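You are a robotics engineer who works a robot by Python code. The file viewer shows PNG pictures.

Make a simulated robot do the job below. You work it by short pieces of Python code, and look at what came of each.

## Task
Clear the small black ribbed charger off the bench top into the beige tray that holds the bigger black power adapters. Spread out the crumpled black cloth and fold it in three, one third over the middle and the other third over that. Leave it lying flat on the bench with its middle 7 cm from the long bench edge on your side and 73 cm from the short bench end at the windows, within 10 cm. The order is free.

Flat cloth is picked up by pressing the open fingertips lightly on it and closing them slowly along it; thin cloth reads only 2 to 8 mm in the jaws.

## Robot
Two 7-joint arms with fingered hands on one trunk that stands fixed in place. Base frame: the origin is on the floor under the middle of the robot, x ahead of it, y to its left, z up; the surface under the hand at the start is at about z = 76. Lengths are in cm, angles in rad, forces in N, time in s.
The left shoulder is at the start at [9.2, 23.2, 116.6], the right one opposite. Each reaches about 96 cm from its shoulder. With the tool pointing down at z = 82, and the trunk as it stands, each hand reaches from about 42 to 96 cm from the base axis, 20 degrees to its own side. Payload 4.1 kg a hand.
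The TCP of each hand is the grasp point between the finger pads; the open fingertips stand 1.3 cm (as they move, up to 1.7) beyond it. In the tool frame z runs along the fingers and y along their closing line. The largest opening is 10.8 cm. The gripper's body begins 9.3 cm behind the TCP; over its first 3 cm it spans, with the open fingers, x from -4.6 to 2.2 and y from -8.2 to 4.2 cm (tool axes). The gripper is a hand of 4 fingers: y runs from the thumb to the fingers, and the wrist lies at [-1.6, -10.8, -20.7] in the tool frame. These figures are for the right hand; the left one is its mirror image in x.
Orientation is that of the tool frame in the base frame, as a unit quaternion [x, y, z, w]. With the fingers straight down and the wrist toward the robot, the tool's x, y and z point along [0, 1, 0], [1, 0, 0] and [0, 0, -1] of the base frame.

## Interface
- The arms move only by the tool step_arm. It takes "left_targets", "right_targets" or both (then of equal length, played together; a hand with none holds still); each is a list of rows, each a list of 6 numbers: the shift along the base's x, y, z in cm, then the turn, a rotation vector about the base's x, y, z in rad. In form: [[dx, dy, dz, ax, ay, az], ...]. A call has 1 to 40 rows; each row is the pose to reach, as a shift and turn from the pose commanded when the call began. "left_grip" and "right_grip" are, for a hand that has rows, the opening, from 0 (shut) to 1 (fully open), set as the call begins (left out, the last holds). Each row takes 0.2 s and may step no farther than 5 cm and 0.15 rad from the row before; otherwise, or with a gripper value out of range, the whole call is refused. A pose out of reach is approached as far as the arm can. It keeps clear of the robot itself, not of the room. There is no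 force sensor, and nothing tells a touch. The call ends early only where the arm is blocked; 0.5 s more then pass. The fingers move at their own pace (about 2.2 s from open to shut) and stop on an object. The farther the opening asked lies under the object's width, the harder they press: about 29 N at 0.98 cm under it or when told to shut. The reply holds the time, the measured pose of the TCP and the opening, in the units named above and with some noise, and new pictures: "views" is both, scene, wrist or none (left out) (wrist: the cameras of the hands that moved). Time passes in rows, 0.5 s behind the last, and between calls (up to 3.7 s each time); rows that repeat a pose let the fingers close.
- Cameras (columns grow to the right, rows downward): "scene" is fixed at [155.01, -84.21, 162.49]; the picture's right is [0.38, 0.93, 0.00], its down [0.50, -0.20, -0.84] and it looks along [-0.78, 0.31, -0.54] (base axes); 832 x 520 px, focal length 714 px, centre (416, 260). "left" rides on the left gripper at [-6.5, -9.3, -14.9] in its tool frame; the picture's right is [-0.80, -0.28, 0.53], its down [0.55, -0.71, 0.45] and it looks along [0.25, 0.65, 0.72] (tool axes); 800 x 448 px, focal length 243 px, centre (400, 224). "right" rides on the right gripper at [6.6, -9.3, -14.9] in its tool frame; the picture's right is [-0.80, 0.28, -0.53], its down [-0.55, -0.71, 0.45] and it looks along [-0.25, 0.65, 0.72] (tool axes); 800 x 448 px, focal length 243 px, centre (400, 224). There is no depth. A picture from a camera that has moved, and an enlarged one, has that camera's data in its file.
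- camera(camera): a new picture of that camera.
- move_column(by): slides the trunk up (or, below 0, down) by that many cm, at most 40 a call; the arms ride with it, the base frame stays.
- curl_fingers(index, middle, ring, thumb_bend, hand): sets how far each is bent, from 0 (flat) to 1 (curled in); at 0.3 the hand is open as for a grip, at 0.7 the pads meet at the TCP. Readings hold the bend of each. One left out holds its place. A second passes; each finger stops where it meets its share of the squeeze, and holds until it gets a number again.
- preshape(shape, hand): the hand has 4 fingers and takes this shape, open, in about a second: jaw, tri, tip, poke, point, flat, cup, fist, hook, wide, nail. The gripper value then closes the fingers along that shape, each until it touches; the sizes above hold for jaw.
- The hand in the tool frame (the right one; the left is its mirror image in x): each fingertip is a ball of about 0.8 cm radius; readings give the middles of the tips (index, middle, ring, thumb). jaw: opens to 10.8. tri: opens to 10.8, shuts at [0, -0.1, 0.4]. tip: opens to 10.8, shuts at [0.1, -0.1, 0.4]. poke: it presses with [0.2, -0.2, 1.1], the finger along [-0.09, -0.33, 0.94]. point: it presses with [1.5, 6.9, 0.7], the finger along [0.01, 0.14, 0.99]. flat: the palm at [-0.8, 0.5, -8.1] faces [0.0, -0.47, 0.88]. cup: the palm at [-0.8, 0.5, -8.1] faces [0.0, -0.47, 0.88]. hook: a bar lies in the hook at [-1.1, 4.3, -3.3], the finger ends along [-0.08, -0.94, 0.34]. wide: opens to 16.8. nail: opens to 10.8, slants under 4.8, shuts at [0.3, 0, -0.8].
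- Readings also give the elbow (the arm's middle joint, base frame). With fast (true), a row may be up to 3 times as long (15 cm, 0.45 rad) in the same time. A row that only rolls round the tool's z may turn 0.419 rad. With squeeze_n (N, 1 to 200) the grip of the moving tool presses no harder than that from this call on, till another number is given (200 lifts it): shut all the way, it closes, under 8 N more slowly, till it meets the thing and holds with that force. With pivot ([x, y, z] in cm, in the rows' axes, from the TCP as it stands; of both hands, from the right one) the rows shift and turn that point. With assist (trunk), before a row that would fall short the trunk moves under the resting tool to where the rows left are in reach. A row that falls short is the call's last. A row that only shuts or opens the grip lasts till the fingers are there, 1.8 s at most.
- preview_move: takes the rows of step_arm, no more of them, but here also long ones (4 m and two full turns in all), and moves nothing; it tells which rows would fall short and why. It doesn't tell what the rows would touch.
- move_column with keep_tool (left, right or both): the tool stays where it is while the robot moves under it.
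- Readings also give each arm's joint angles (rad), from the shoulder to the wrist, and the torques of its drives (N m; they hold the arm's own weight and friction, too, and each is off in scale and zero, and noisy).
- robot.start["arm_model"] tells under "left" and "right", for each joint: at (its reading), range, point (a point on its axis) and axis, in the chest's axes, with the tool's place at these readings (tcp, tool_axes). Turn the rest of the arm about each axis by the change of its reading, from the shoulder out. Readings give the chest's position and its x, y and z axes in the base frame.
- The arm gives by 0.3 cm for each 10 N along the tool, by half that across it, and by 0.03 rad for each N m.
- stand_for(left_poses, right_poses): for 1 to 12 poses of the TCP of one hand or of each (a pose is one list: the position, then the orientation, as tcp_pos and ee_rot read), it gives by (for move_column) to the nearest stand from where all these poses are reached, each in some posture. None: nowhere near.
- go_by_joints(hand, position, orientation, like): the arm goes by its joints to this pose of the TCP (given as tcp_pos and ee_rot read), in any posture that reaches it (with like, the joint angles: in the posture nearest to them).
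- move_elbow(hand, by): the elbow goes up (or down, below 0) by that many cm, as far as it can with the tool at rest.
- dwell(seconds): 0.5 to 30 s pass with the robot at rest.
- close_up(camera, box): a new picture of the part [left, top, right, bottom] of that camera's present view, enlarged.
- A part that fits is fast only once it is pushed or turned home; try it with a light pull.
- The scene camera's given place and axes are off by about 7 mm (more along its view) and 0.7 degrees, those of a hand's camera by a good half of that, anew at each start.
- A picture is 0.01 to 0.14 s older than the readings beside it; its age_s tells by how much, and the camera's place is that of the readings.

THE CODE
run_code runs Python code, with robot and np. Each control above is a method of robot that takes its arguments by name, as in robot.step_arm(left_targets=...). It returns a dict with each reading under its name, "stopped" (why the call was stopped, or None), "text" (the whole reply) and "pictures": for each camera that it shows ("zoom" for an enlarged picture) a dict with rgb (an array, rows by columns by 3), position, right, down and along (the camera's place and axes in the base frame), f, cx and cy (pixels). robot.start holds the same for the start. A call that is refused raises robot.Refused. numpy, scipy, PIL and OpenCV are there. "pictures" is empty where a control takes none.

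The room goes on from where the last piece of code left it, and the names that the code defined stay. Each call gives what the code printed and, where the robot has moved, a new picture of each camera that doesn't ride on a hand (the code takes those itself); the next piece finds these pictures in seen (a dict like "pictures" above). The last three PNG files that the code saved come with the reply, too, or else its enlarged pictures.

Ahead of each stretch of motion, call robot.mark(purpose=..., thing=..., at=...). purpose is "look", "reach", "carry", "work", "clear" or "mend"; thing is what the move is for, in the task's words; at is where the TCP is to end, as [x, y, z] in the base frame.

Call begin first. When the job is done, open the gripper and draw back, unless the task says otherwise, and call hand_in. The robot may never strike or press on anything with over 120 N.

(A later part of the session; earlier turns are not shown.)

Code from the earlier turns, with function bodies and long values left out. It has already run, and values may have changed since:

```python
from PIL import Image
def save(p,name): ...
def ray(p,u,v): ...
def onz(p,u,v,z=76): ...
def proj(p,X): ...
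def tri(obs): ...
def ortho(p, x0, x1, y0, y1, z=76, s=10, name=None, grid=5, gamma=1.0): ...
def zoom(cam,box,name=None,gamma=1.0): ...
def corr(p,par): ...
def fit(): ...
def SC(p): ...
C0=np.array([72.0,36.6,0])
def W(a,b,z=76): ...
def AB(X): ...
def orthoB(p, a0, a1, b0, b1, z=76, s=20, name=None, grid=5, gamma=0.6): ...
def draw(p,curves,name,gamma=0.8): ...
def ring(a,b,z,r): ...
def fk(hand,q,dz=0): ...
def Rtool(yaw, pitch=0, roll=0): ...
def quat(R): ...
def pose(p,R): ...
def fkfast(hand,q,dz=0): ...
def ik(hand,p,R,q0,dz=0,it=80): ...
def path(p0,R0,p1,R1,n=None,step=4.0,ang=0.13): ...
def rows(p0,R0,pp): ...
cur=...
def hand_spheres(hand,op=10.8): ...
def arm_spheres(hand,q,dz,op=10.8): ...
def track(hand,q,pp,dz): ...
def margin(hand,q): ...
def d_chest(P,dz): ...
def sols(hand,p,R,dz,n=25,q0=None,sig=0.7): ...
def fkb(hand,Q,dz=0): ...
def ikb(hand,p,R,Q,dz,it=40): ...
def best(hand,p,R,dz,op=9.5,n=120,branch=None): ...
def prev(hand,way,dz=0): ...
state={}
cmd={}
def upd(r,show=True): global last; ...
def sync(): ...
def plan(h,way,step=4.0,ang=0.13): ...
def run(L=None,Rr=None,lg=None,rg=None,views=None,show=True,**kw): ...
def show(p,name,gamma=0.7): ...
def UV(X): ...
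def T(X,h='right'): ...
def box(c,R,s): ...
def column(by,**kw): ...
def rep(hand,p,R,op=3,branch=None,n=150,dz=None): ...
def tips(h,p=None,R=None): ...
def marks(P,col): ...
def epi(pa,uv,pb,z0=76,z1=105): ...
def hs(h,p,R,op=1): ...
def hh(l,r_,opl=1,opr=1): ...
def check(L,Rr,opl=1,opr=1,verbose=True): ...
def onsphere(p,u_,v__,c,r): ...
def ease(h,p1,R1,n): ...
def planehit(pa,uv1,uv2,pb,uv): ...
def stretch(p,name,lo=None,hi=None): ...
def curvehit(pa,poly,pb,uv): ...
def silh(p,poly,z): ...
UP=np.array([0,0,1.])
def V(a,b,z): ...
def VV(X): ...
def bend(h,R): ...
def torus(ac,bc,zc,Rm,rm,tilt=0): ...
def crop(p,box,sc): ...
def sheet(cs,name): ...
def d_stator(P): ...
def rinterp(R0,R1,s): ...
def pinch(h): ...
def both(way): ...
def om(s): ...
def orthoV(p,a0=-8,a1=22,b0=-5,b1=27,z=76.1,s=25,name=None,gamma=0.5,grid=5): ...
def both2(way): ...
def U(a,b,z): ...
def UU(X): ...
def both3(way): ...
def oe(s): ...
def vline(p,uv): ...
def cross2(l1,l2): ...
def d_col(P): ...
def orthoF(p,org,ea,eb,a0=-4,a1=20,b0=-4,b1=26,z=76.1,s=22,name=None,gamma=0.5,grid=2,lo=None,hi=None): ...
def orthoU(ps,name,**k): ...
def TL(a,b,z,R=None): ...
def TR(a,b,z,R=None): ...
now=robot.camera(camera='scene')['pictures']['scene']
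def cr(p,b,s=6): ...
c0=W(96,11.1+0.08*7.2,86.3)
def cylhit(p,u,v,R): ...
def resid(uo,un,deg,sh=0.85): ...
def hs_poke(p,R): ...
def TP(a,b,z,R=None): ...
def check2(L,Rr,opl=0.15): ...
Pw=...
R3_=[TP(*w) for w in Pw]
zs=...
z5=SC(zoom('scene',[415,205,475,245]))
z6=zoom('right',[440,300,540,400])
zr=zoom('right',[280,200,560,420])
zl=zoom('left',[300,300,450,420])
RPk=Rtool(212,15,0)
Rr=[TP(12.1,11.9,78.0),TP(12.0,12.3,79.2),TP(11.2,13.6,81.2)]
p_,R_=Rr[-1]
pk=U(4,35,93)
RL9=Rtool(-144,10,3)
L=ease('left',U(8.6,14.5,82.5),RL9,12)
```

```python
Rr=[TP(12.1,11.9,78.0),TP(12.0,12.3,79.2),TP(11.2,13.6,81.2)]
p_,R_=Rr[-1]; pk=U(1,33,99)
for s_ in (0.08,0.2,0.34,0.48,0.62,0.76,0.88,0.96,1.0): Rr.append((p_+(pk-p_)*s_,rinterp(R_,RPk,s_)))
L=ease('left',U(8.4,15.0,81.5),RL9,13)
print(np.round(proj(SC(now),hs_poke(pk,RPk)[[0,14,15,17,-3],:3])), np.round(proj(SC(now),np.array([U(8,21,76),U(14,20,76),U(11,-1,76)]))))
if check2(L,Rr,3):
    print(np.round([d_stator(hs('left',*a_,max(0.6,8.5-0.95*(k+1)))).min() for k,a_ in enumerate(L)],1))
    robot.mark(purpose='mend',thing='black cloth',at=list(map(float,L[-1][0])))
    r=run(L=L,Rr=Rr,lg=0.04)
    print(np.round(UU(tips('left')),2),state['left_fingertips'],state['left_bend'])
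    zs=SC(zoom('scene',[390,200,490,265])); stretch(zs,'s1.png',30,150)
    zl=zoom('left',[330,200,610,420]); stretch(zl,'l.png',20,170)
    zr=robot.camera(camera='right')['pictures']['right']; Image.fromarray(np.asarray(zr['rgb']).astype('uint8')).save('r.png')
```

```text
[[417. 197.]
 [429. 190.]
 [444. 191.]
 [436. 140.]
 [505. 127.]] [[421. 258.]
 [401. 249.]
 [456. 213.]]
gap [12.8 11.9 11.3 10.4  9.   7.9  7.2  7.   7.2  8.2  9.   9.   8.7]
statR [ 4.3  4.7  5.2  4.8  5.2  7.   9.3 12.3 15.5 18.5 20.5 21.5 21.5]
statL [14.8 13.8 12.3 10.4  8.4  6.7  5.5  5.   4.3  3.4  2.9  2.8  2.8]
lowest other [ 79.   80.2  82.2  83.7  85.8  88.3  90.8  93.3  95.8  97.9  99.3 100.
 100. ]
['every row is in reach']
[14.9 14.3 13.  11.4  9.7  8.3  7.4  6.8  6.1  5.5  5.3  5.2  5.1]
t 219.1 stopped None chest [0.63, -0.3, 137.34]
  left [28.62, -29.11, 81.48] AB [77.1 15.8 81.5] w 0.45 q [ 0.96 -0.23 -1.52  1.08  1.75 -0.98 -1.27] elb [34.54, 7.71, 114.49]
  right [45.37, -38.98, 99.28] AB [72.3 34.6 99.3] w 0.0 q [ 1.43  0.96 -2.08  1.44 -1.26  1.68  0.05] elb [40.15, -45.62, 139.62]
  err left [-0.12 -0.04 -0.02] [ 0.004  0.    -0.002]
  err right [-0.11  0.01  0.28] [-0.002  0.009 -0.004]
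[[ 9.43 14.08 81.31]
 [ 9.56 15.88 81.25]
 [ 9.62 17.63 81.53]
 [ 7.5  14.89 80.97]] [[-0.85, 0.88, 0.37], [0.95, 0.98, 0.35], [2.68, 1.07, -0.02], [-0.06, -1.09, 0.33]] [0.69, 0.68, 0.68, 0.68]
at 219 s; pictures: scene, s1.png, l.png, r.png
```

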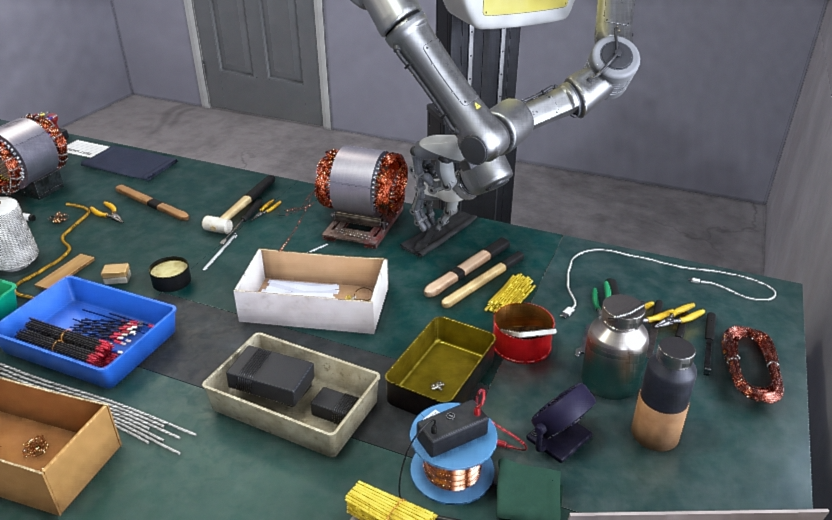

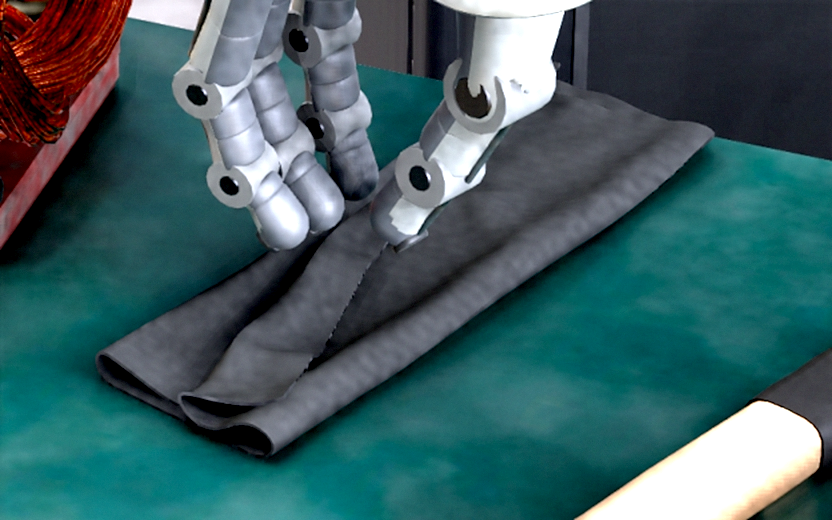

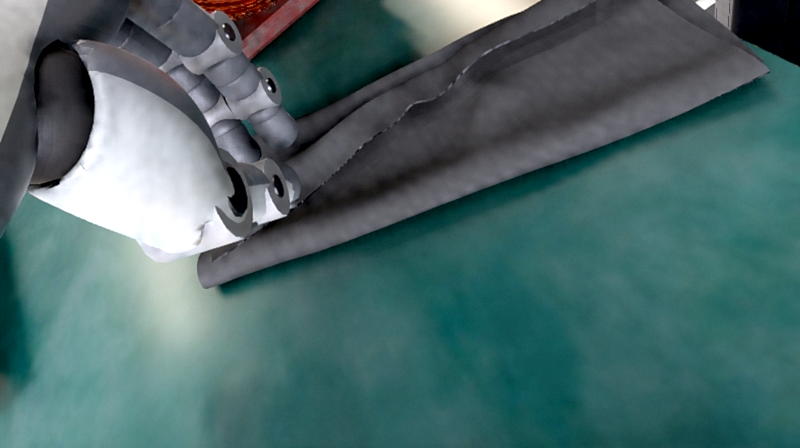

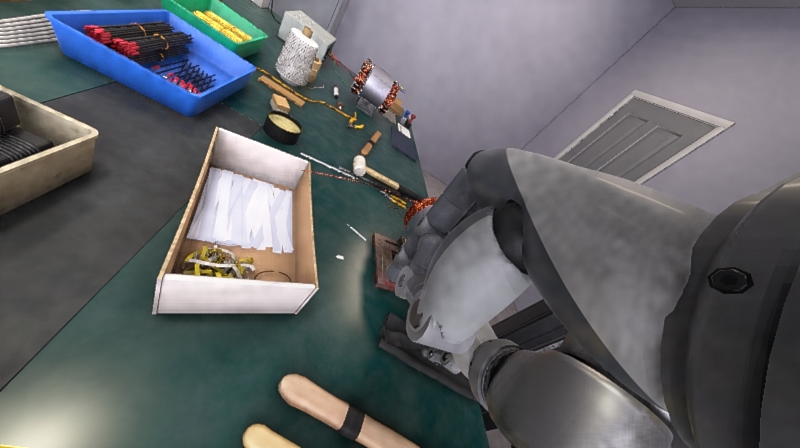

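```python
zl=zoom('left',[360,170,640,380]); zr=zoom('right',[365,300,495,420]); stretch(zr,'r.png',20,150)
orthoU([zs,zl,zr],'o.png',a0=0,a1=20,z=76.9,s=26)
```

```text
at 219 s; pictures: r.png, o.png
```

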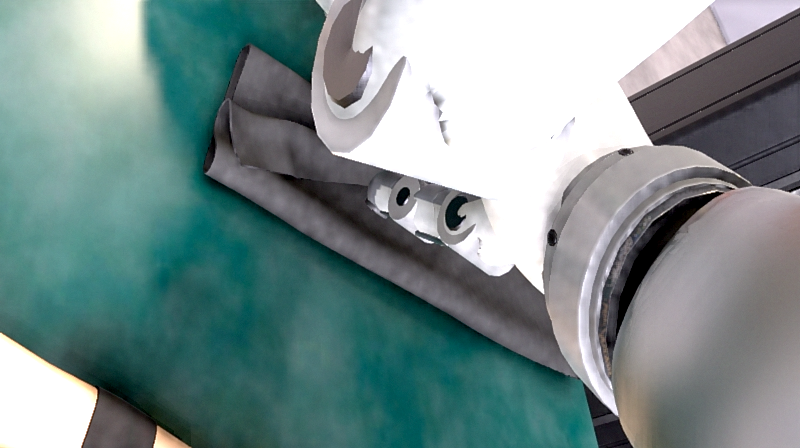

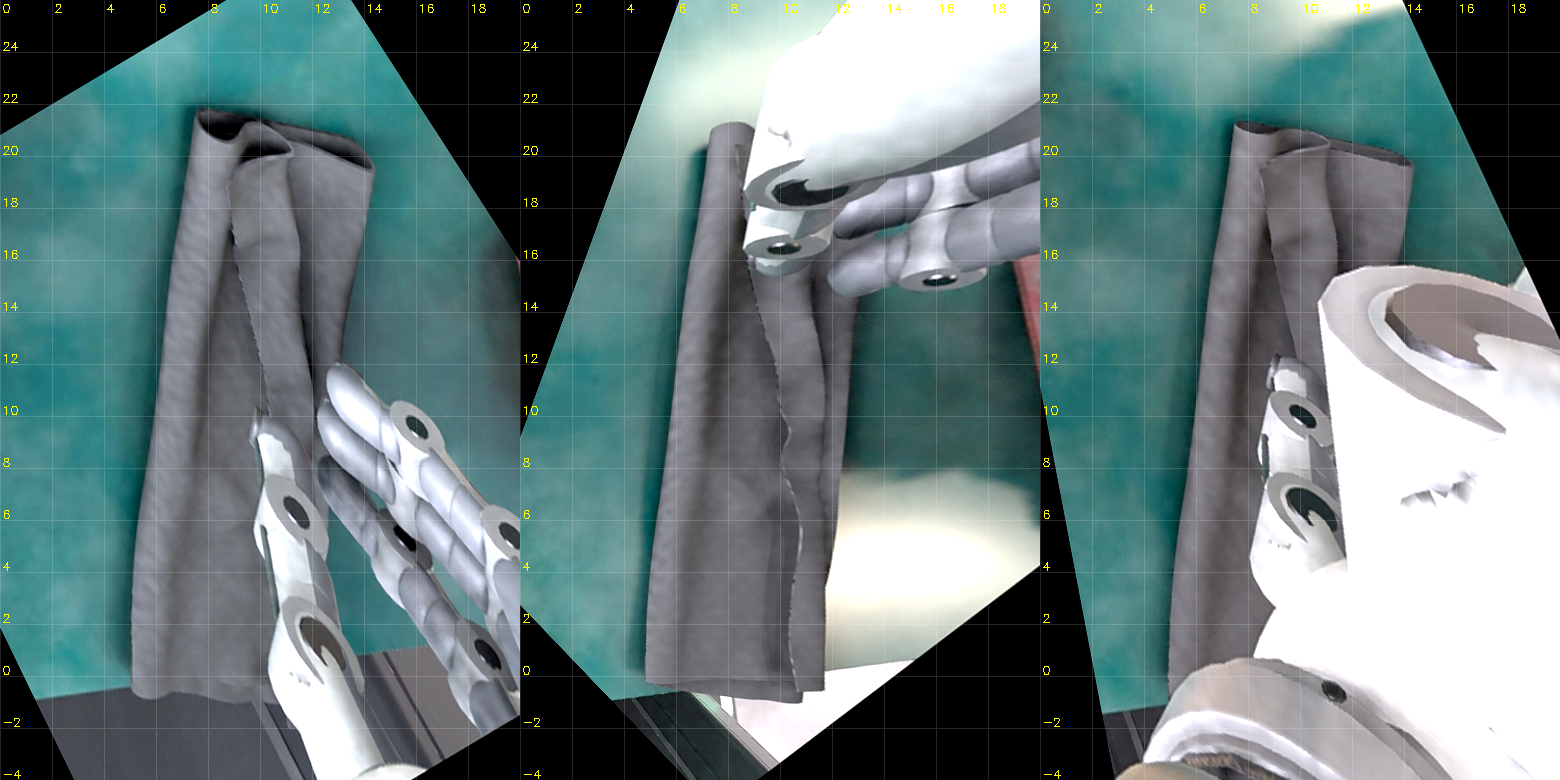

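```python
tl=np.array([-0.06,-1.09,0.3]); RLp=Rtool(-147,9,3)
L=[TL(7.5,16.0,80.4,rinterp(RL9,RLp,.4)),TL(7.5,16.8,79.4,rinterp(RL9,RLp,.8)),TL(7.5,17.1,78.4,RLp),TL(7.5,17.1,77.6,RLp),TL(7.5,17.1,77.0,RLp)]
print('stator, fingers out',d_stator(hs('left',*L[-1],9.0)).min())
if check2(L,[cmd['right']],0.5):
    robot.mark(purpose='mend',thing='black cloth',at=list(map(float,L[-1][0])))
    r=run(L=L)
    print(np.round(UU(tips('left')),2))
    z5=SC(zoom('scene',[396,222,448,260])); stretch(z5,'s1.png',30,150)
    zl=zoom('left',[340,220,500,350]); stretch(zl,'l.png',20,170)
    zr=zoom('right',[365,300,465,400]); stretch(zr,'r.png',20,150)
```

```text
stator, fingers out 2.5217005423223946
gap [7.5 6.8 6.7 7.1 7.4]
statR [21.5 21.5 21.5 21.5 21.5]
statL [2.7 2.6 2.7 2.7 2.8]
lowest other [100. 100. 100. 100. 100.]
["left hand would fall short: row 1, 2, 3, 4, 5 (row 1: the arm would meet the robot's body; short by 0.6 cm and 0.017 rad; the last pose is in reach with the trunk moved by -15.0 cm; with assist the robot looks for a place from which the rows are in reach)"]
at 219 s; pictures: scene
```

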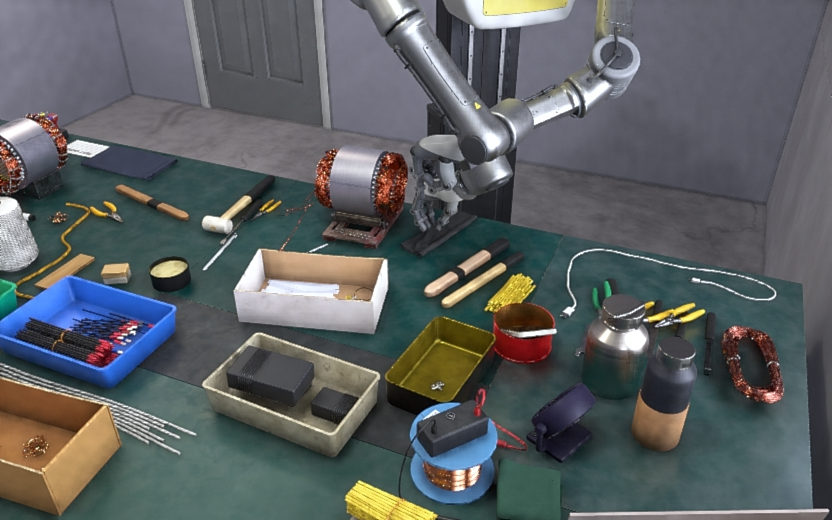

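```python
def tryL(RLp,b=17.1):
    L=[TL(7.5,14.9+(b-14.9)*.4,80.4,rinterp(RL9,RLp,.5)),TL(7.5,14.9+(b-14.9)*.8,79.4,rinterp(RL9,RLp,.9)),TL(7.5,b,78.4,RLp),TL(7.5,b,77.6,RLp),TL(7.5,b,77.0,RLp)]
    t=robot.preview_move(left_targets=rows(*cmd['left'],L))['text']; return L,[x for x in t.split('\n') if 'fingertips' not in x]
for yaw in (-144,-140,-150):
    for roll in (0,-3,-6):
        print(yaw,roll,tryL(Rtool(yaw,9,roll))[1][0][:130])
```

```text
-144 0 left hand would fall short: row 2, 3, 4, 5 (row 2: the arm would meet the robot's body; short by 1.2 cm and 0.017 rad; the last po
-144 -3 left hand would fall short: row 3, 4, 5 (row 3: the arm would meet the robot's body; short by 1.2 cm and 0.017 rad; the last pose 
-144 -6 left hand would fall short: row 4, 5 (row 4: the arm would meet the robot's body; short by 0.7 cm and 0.0 rad; the last pose is in
-140 0 left hand would fall short: row 3, 4, 5 (row 3: the arm would meet the robot's body; short by 1.2 cm and 0.017 rad; the last pose 
-140 -3 left hand would fall short: row 4, 5 (row 4: the arm would meet the robot's body; short by 0.7 cm and 0.0 rad; the last pose is in
-140 -6 every row is in reach
-150 0 left hand would fall short: row 1, 2, 3, 4, 5 (row 1: the arm would meet the robot's body; short by 0.4 cm and 0.017 rad; the last
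-150 -3 left hand would fall short: row 2, 3, 4, 5 (row 2: the arm would meet the robot's body; short by 1.2 cm and 0.052 rad; the last po
-150 -6 left hand would fall short: row 2, 3, 4, 5 (row 2: the arm would meet the robot's body; short by 0.5 cm and 0.035 rad; the last po
at 219 s; pictures: scene
```

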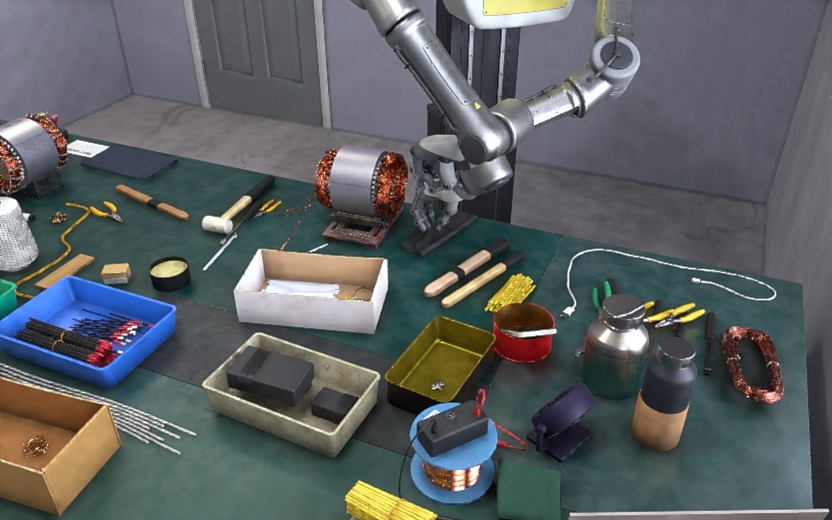

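```python
RLp=Rtool(-140,9,-6)
L,t=tryL(RLp); print(t,'stator, fingers out',d_stator(hs('left',*L[-1],9.0)).min())
if 'short' not in t[0] and check2(L,[cmd['right']],0.5):
    robot.mark(purpose='mend',thing='black cloth',at=list(map(float,L[-1][0])))
    r=run(L=L)
    print(np.round(UU(tips('left')),2))
    z5=SC(zoom('scene',[396,222,448,260])); stretch(z5,'s1.png',30,150)
    zl=zoom('left',[340,220,500,350]); stretch(zl,'l.png',20,170)
    zr=zoom('right',[365,300,465,400]); stretch(zr,'r.png',20,150)
```

```text
['every row is in reach'] stator, fingers out 2.5662687015084837
gap [ 9.5 10.2 10.4 10.7 10.9]
statR [21.5 21.5 21.5 21.5 21.5]
statL [2.8 2.7 2.8 2.8 2.9]
lowest other [100. 100. 100. 100. 100.]
['every row is in reach']
t 220.6 stopped None chest [0.57, -0.24, 137.42]
  left [29.83, -30.9, 77.48] AB [77.5 17.9 77.5] w 0.45 q [ 0.89 -0.25 -1.57  1.01  1.68 -0.8  -1.36] elb [32.63, 7.6, 112.95]
  right [45.38, -38.97, 99.24] AB [72.3 34.6 99.2] w 0.0 q [ 1.44  0.96 -2.1   1.44 -1.25  1.66  0.04] elb [40.65, -45.5, 140.0]
  err left [-0.11 -0.02  0.01] [ 0.004 -0.002 -0.003]
[[ 9.59 16.34 77.16]
 [ 9.6  18.13 77.38]
 [ 9.55 19.81 77.94]
 [ 7.77 16.95 77.02]]
at 221 s; pictures: scene, s1.png, l.png, r.png
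```

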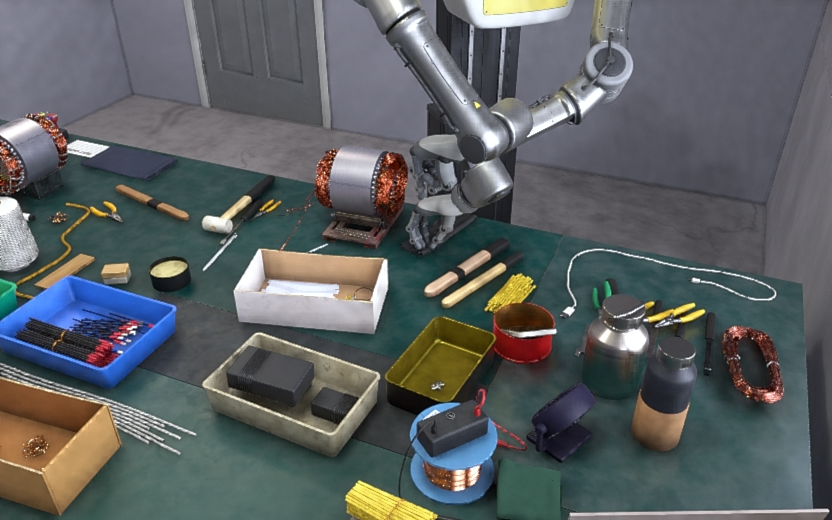

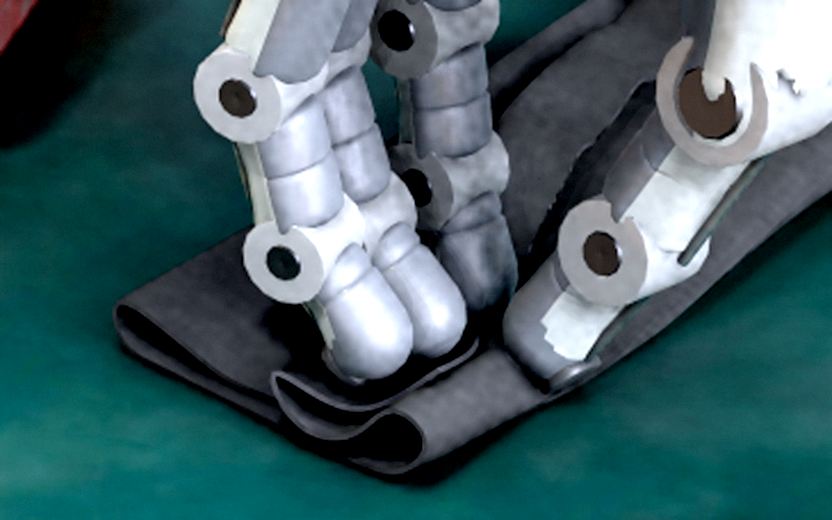

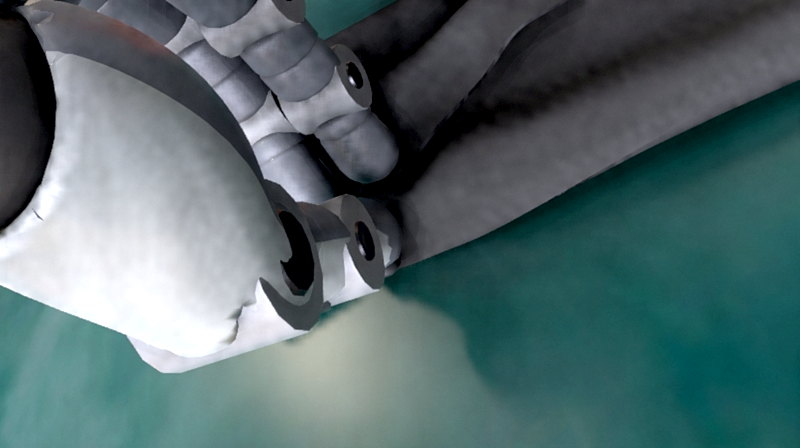

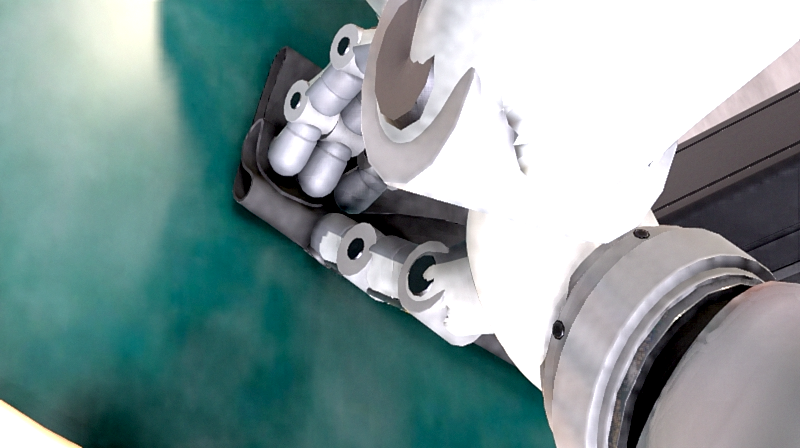

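```python
robot.mark(purpose='mend',thing='black cloth',at=list(map(float,TL(7.5,17.1,76.78,RLp)[0])))
r=run(L=[TL(7.5,17.1,76.78,RLp)])
print(np.round(UU(tips('left')),2))
r=robot.curl_fingers(index=0.5,middle=0.5,ring=0.5,hand='left'); upd(r,True)
print(np.round(UU(tips('left')),2),state['left_bend'])
z5=SC(zoom('scene',[396,222,448,260])); stretch(z5,'s1.png',30,150)
zl=zoom('left',[340,200,540,350]); stretch(zl,'l.png',20,170)
zr=zoom('right',[365,300,465,400]); stretch(zr,'r.png',20,150)
```

```text
t 221.4 stopped None chest [0.37, -0.23, 137.32]
  left [29.84, -30.92, 77.49] AB [77.6 17.9 77.5] w 0.4 q [ 0.96 -0.26 -1.65  1.    1.8  -0.74 -1.38] elb [33.62, 7.08, 114.5]
  right [45.35, -38.94, 99.28] AB [72.3 34.6 99.3] w 0.0 q [ 1.44  0.96 -2.1   1.44 -1.25  1.66  0.04] elb [40.65, -45.5, 140.0]
  err left [-0.1  -0.04  0.24] [ 0.003 -0.004 -0.003]
[[ 9.75 16.35 77.2 ]
 [ 9.6  18.15 77.39]
 [ 9.55 19.83 77.95]
 [ 7.75 16.97 77.06]]
t 222.7 stopped None chest [0.4, -0.26, 137.31]
  left [29.86, -30.91, 77.46] AB [77.5 17.9 77.5] w 2.89 q [ 0.96 -0.26 -1.65  1.    1.79 -0.74 -1.38] elb [33.62, 7.08, 114.5]
  right [45.37, -38.98, 99.27] AB [72.3 34.6 99.3] w 0.0 q [ 1.44  0.96 -2.1   1.44 -1.25  1.66  0.04] elb [40.65, -45.5, 140.0]
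[[12.1  16.37 77.32]
 [11.99 18.27 77.7 ]
 [11.93 20.08 78.16]
 [ 7.61 17.02 77.03]] [0.51, 0.5, 0.5, 0.68]
at 223 s; pictures: scene, s1.png, l.png, r.png
```

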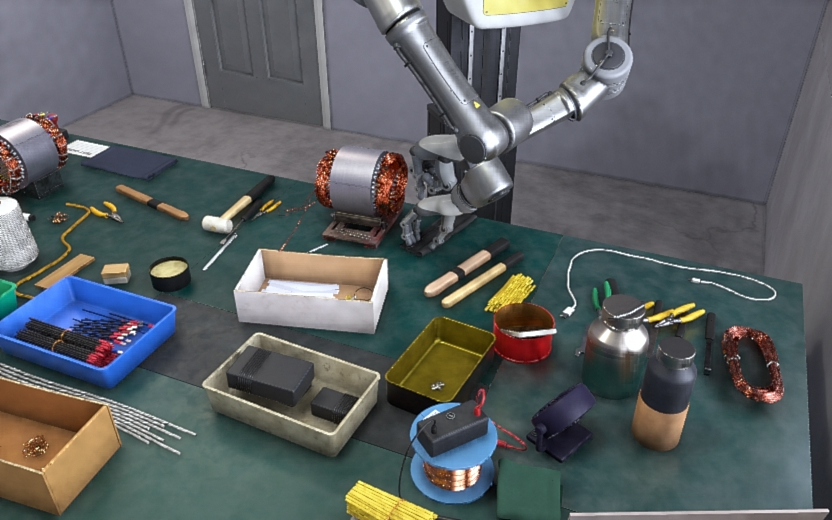

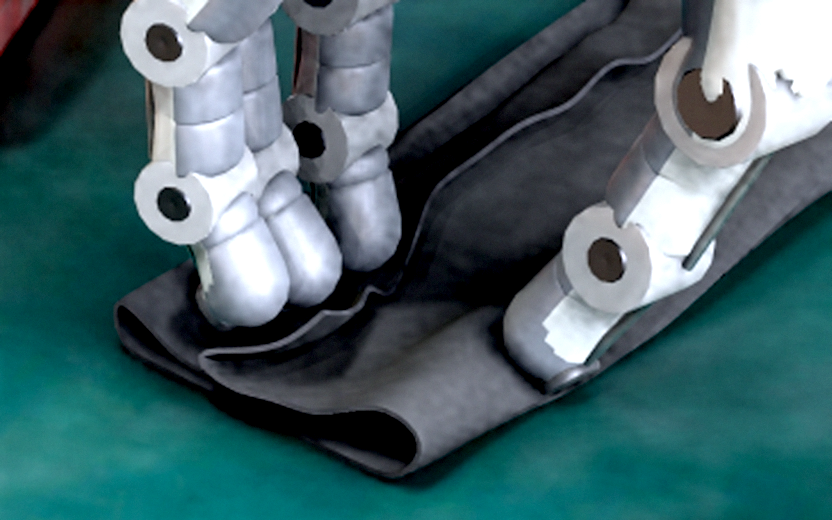

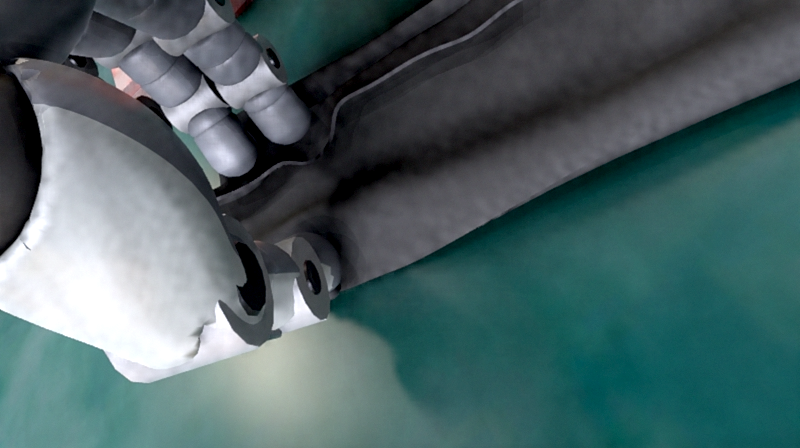

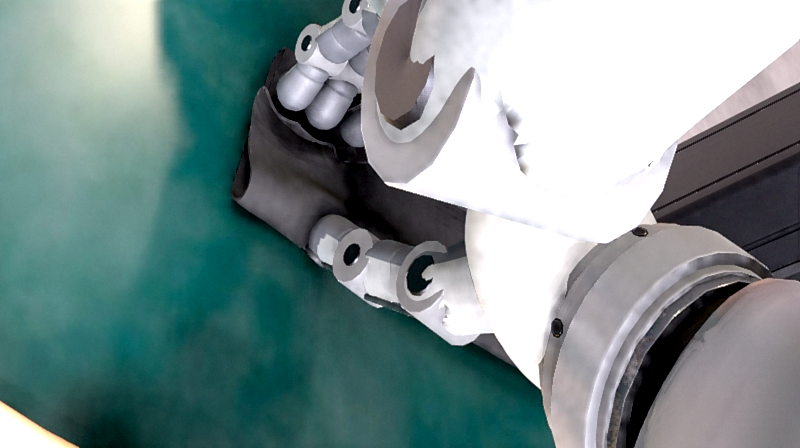

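```python
r=robot.curl_fingers(index=0.35,middle=0.35,ring=0.35,hand='left'); upd(r,True)
print(np.round(UU(tips('left')),2),state['left_bend'])
z5=SC(zoom('scene',[390,205,480,262])); stretch(z5,'s1.png',30,150)
zl=zoom('left',[350,150,630,360]); stretch(zl,'l.png',20,170)
zr=zoom('right',[365,300,465,400]); stretch(zr,'r.png',20,150)
```

```text
t 224.1 stopped None chest [0.4, -0.25, 137.31]
  left [29.87, -30.9, 77.48] AB [77.5 17.9 77.5] w 5.09 q [ 0.96 -0.26 -1.65  1.    1.79 -0.74 -1.37] elb [33.62, 7.08, 114.5]
  right [45.37, -38.97, 99.27] AB [72.3 34.6 99.3] w 0.0 q [ 1.44  0.96 -2.1   1.44 -1.25  1.66  0.04] elb [40.65, -45.5, 140.0]
[[14.1  16.41 77.83]
 [14.14 18.37 78.  ]
 [13.92 20.08 78.57]
 [ 7.6  17.02 77.05]] [0.35, 0.35, 0.35, 0.69]
at 224 s; pictures: scene, s1.png, l.png, r.png
```

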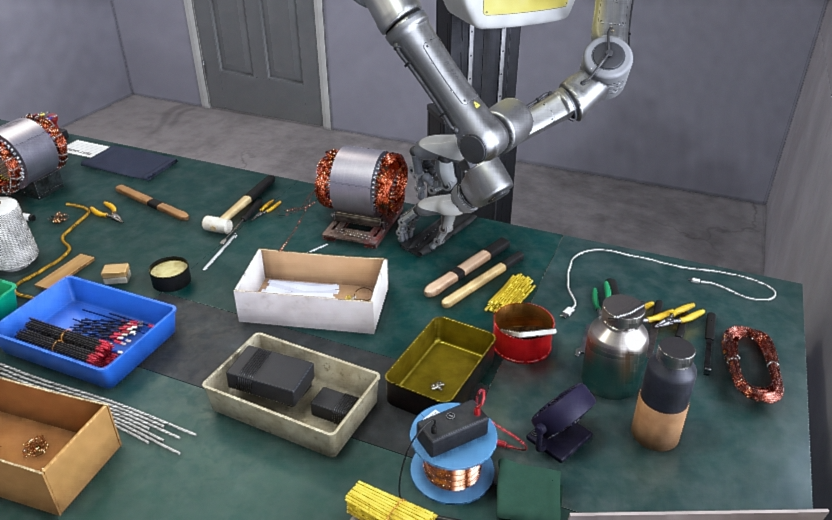

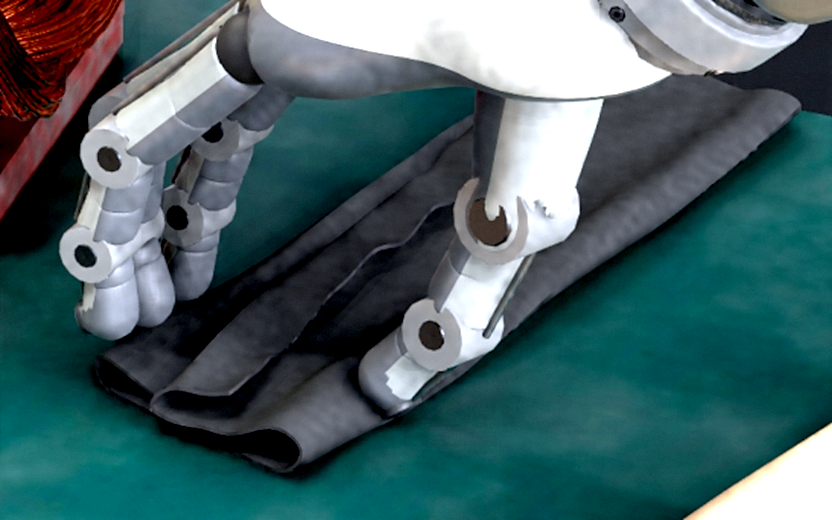

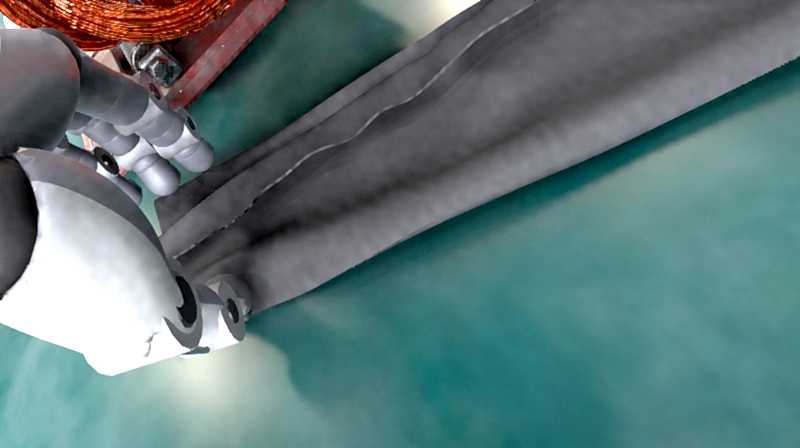

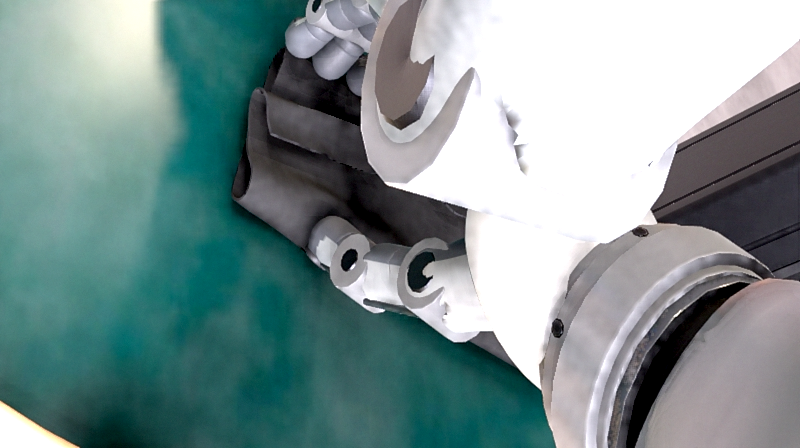

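```python
z6=SC(zoom('scene',[398,230,434,258])); stretch(z6,'s1.png',25,120)
zl=zoom('left',[370,160,660,340])
orthoU([z5,zl,zr],'o.png',a0=0,a1=20,z=76.9,s=26)
z7=zoom('left',[400,230,520,310]); stretch(z7,'l.png',20,130)
```

```text
at 224 s; pictures: s1.png, o.png, l.png
```

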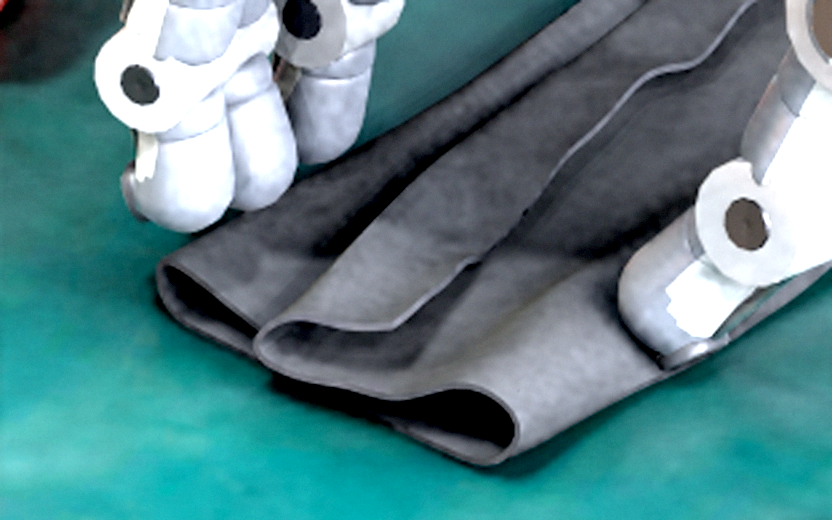

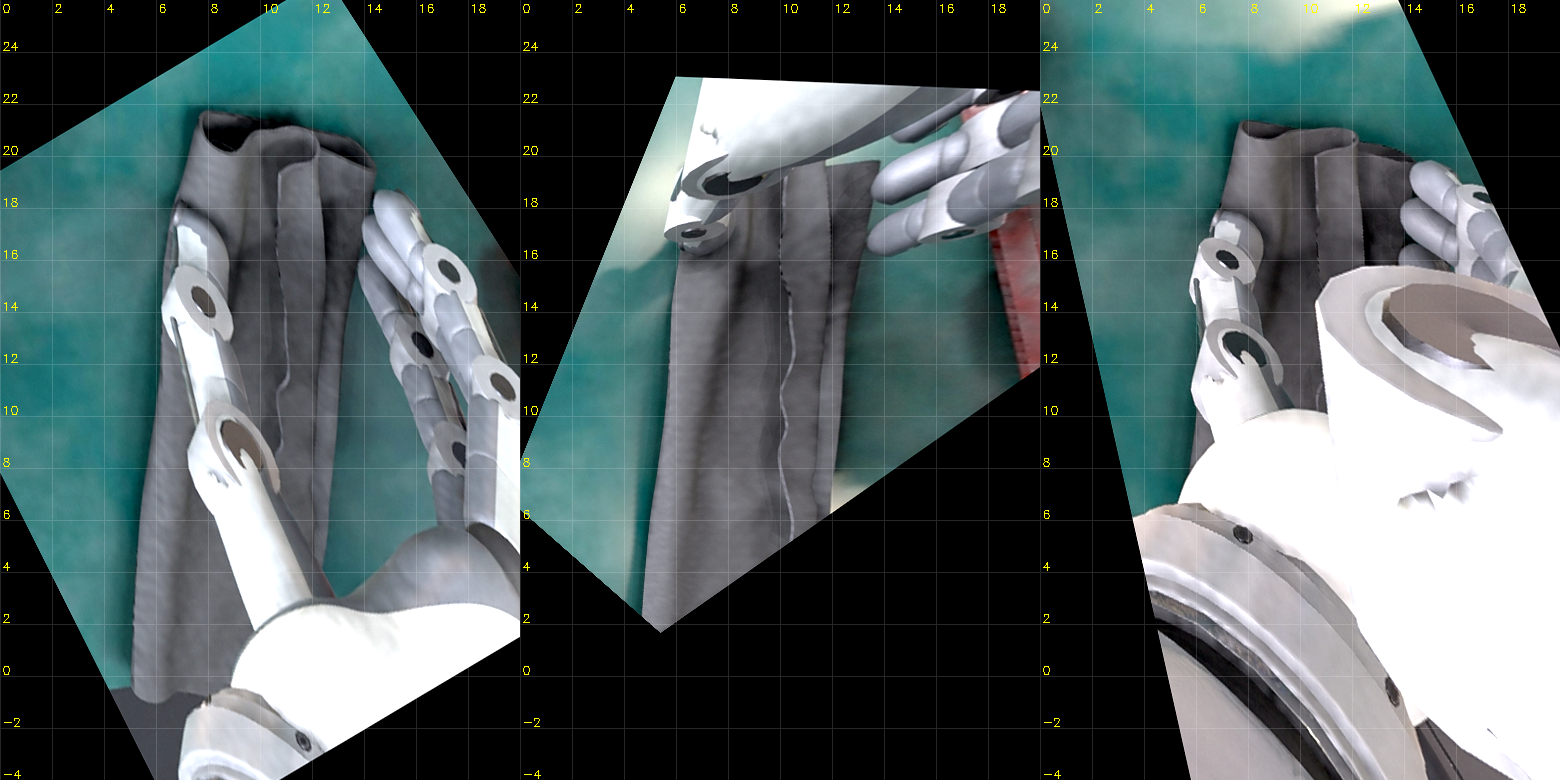

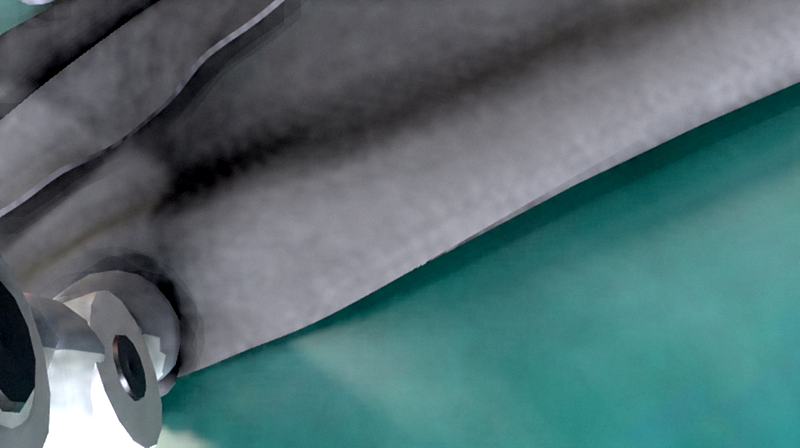

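```python
tl2=np.array([0.0,-1.5,0.28])
def TL2(a,b,z,R): return (U(a,b,z)-R@tl2,R)
def mk(RLq,b):
    A=[TL2(7.3,17.0,77.7,rinterp(RLp,RLq,.15)),TL2(7.5,17+(b-17)*.2,78.4,rinterp(RLp,RLq,.4)),TL2(7.9,17+(b-17)*.5,78.7,rinterp(RLp,RLq,.65)),TL2(8.4,17+(b-17)*.8,78.6,rinterp(RLp,RLq,.85)),TL2(8.9,b,78.2,RLq),TL2(9.1,b,77.7,RLq),TL2(9.2,b,77.3,RLq)]
    B=[TL2(9.7,b-.05,77.28,RLq),TL2(10.3,b-.1,77.28,RLq),TL2(10.9,b-.15,77.3,RLq),TL2(11.5,b-.2,77.38,RLq),TL2(12.1,b-.25,77.5,RLq),TL2(12.7,b-.3,77.65,RLq)]
    return A,B
for yaw,pit,roll in ((-140,26,-10),(-140,26,-14),(-143,26,-14),(-140,30,-14),(-136,26,-12)):
    for b in (18.3,17.5):
        A,B=mk(Rtool(yaw,pit,roll),b)
        t=robot.preview_move(left_targets=rows(*cmd['left'],A+B))['text']
        print(yaw,pit,roll,b,[x for x in t.split('\n') if 'fingertips' not in x][0][:110],np.round([d_stator(hs('left',*a_,o_)).min() for a_,o_ in ((A[2],6),(A[-1],3),(B[-1],1.4))],1))
```

```text
Traceback (most recent call last):
  File "code159", line 12, in <module>
    print(yaw,pit,roll,b,[x for x in t.split('\n') if 'fingertips' not in x][0][:110],np.round([d_stator(hs('left',*a_,o_)).min() for a_,o_ in ((A[2],6),(A[-1],3),(B[-1],1.4))],1))
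                                                                                                ~~~~~~~~^^^^^^^^^^^^^^^^^^^
  File "code88", line 4, in d_stator
    Q=AB(P[:,:3]); rad=np.hypot(Q[:,1]-11.1,Q[:,2]-86.3); aa=Q[:,0]+0.08*(Q[:,1]-11.1)
  File "code7", line 4, in AB
    def AB(X): X=np.asarray(X,float); return np.stack([(X-C0)@A,(X-C0)@B,X[...,2]],-1)
                                                       ~~~~~~^~
ValueError: setting an array element with a sequence. The requested array has an inhomogeneous shape after 3 dimensions. The detected shape was (7, 2, 3) + inhomogeneous part.
at 224 s; pictures: scene
```

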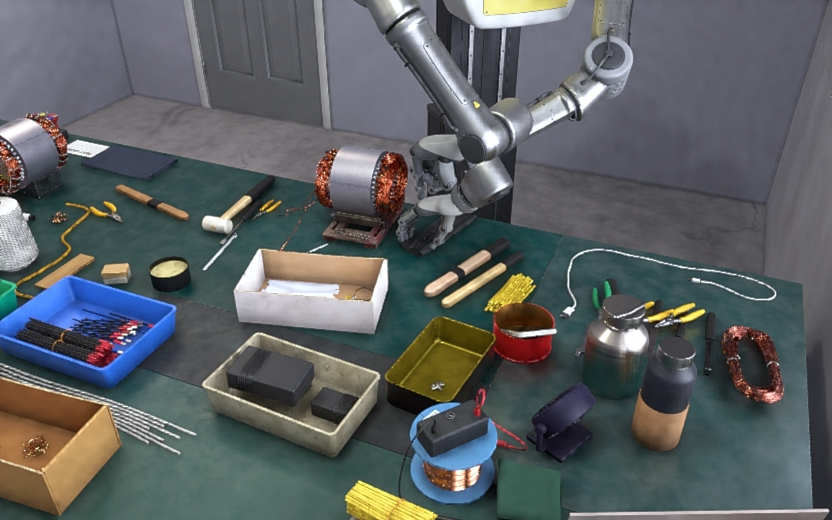

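```python
M_=np.array([(U(14.4,19,76)-C0)[:2],(U(14.4,2,76)-C0)[:2]])
A=np.r_[np.linalg.solve(M_,[83.52776608,81.16182337]),0]; B=np.r_[np.linalg.solve(M_,[18.97186146,2.13730429]),0]
print(A,B,np.linalg.norm(A),np.linalg.norm(B),A@B,AB(c0),AB(cur['left'][0]))
for yaw,pit,roll in ((-140,26,-10),(-140,26,-14),(-143,26,-14),(-140,30,-14),(-136,26,-12)):
    for b_ in (18.3,17.5):
        P1_,P2_=mk(Rtool(yaw,pit,roll),b_)
        t=robot.preview_move(left_targets=rows(*cmd['left'],P1_+P2_))['text']
        print(yaw,pit,roll,b_,[x for x in t.split('\n') if 'fingertips' not in x][0][:110],np.round([d_stator(hs('left',*a_,o_)).min() for a_,o_ in ((P1_[2],6),(P1_[-1],3),(P2_[-1],1.4))],1))
```

```text
[-0.70710678 -0.70710678  0.        ] [ 0.70710678 -0.70710678  0.        ] 1.000000000047168 1.0000000000791256 -3.5621805161441583e-10 [96.    11.676 86.3  ] [77.52011642 17.93929904 77.48      ]
-140 26 -10 18.3 left hand would fall short: row 4, 5, 6, 7, 8, 9, 10, 11, 12, 13 (row 4: the arm would meet the robot's body;  [3.7 4.1 1.1]
-140 26 -10 17.5 left hand would fall short: row 5, 6, 7, 8, 9, 10, 11, 12, 13 (row 5: the arm would meet the robot's body; sho [3.7 4.  1. ]
-140 26 -14 18.3 left hand would fall short: row 5, 6, 7, 8, 9, 10, 11, 12, 13 (row 5: the arm would meet the robot's body; sho [3.7 4.  1. ]
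-140 26 -14 17.5 left hand would fall short: row 6, 7, 8, 9, 10, 11, 12, 13 (row 6: the arm would meet the robot's body; short  [3.7 4.  1.1]
-143 26 -14 18.3 left hand would fall short: row 5, 6, 7, 8, 9, 10, 11, 12, 13 (row 5: the arm would meet the robot's body; sho [3.7 4.  1. ]
-143 26 -14 17.5 left hand would fall short: row 5, 6, 7, 8, 9, 10, 11, 12, 13 (row 5: the arm would meet the robot's body; sho [3.7 4.1 1.1]
-140 30 -14 18.3 left hand would fall short: row 5, 6, 7, 8, 9, 10, 11, 12, 13 (row 5: the arm would meet the robot's body; sho [3.9 4.4 1.5]
-140 30 -14 17.5 left hand would fall short: row 5, 6, 7, 8, 9, 10, 11, 12, 13 (row 5: the arm would meet the robot's body; sho [3.9 4.5 1.5]
-136 26 -12 18.3 left hand would fall short: row 6, 7, 8, 9, 10, 11, 12, 13 (row 6: the arm would meet the robot's body; short  [3.6 3.9 1. ]
-136 26 -12 17.5 left hand would fall short: row 9, 10, 11, 12, 13 (row 9: the arm would meet the robot's body; short by 0.6 cm [3.7 4.  1. ]
at 224 s; pictures: scene
```

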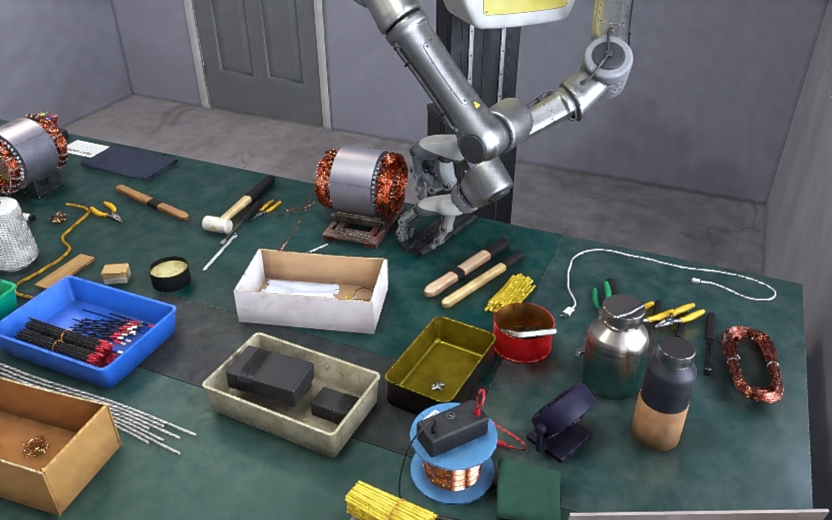

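```python
for yaw,pit,roll in ((-130,28,-14),(-126,28,-14),(-130,28,-18),(-122,28,-12),(-124,30,-18)):
    for b_ in (18.3,):
        P1_,P2_=mk(Rtool(yaw,pit,roll),b_)
        try: t=robot.preview_move(left_targets=rows(*cmd['left'],P1_+P2_))['text']
        except Exception as e: t=str(e)
        print(yaw,pit,roll,b_,[x for x in t.split('\n') if 'fingertips' not in x][0][:110],np.round([d_stator(hs('left',*a_,o_)).min() for a_,o_ in ((P1_[2],6),(P1_[-1],3),(P2_[-1],1.4))],1), np.round((hs('left',*P2_[0],1.4)[:,2]-hs('left',*P2_[0],1.4)[:,3])[[0,5,10,15,16,17,18,-4,-3,-2]],1))
```

```text
-130 28 -14 18.3 every row is in reach [3.6 3.9 1. ] [77.6 78.  78.4 76.6 78.4 80.2 81.5 84.9 86.6 83. ]
-126 28 -14 18.3 every row is in reach [3.5 3.7 0.8] [77.6 78.  78.4 76.6 78.4 80.2 81.5 84.9 86.6 83. ]
-130 28 -18 18.3 every row is in reach [3.6 3.9 1. ] [77.5 78.1 78.6 76.7 78.4 80.2 81.4 84.8 86.4 82.3]
-122 28 -12 18.3 every row is in reach [3.5 3.6 0.7] [77.6 78.  78.4 76.6 78.4 80.2 81.5 85.  86.7 83.3]
-124 30 -18 18.3 every row is in reach [3.6 3.8 0.9] [77.6 78.1 78.7 76.7 78.3 80.  81.2 84.4 85.8 81.8]
at 224 s; pictures: scene
```

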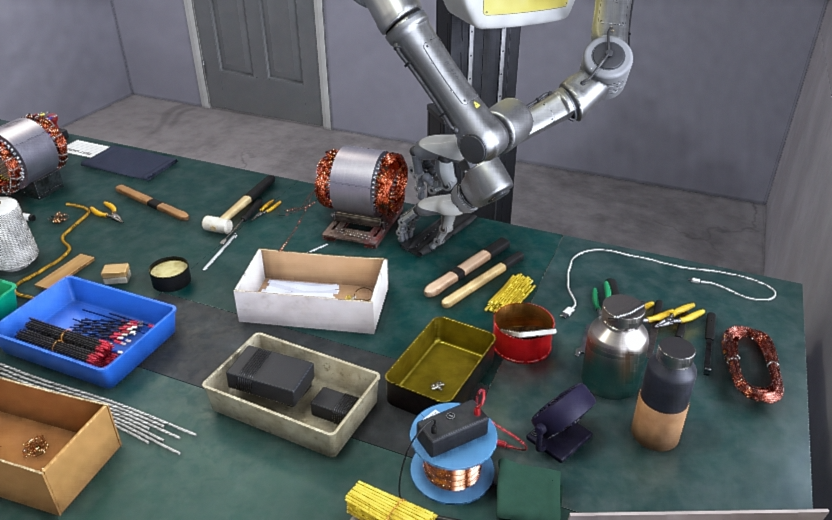

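```python
RLq=Rtool(-131,29,-14); P1_,P2_=mk(RLq,18.3)
if check2(P1_+P2_,[cmd['right']],1.3):
    robot.mark(purpose='mend',thing='black cloth',at=list(map(float,P1_[-1][0])))
    r=run(L=P1_,lg=0.12)
    print(np.round(UU(tips('left')),2),state['left_fingertips'])
    z6=SC(zoom('scene',[394,224,442,258])); stretch(z6,'s1.png',25,130)
    zl=zoom('left',[350,170,630,360]); stretch(zl,'l.png',20,170)
```

```text
gap [11.9 12.9 13.9 14.3 14.7 15.2 15.5 15.6 15.8 15.8 15.7 15.6 15.4]
statR [21.5 21.5 21.5 21.5 21.5 21.5 21.5 21.5 21.5 21.5 21.5 21.5 21.5]
statL [ 2.9  3.   2.8  2.6  2.3  2.2  2.1  1.7  1.1  0.5 -0.1 -0.7 -1.3]
lowest other [100. 100. 100. 100. 100. 100. 100. 100. 100. 100. 100. 100. 100.]
['every row is in reach']
t 226.0 stopped None chest [0.52, -0.29, 137.35]
  left [29.05, -33.0, 78.18] AB [79.6 18.8 78.2] w 1.61 q [ 0.71 -0.21 -1.34  0.94  1.92 -0.8  -1.84] elb [29.79, 10.4, 108.8]
  right [45.39, -39.0, 99.26] AB [72.3 34.6 99.3] w 0.0 q [ 1.44  0.96 -2.1   1.44 -1.25  1.66  0.04] elb [40.65, -45.5, 140.0]
  err left [-0.08 -0.08 -0.06] [ 0.006 -0.002 -0.004]
[[11.84 17.8  78.33]
 [11.67 19.47 78.85]
 [11.12 21.1  79.44]
 [ 9.44 18.27 77.38]] [[-0.73, 1.21, 0.28], [1.02, 1.41, 0.27], [2.82, 1.3, 0.03], [-0.03, -1.32, 0.21]]
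at 226 s; pictures: scene, s1.png, l.png
```

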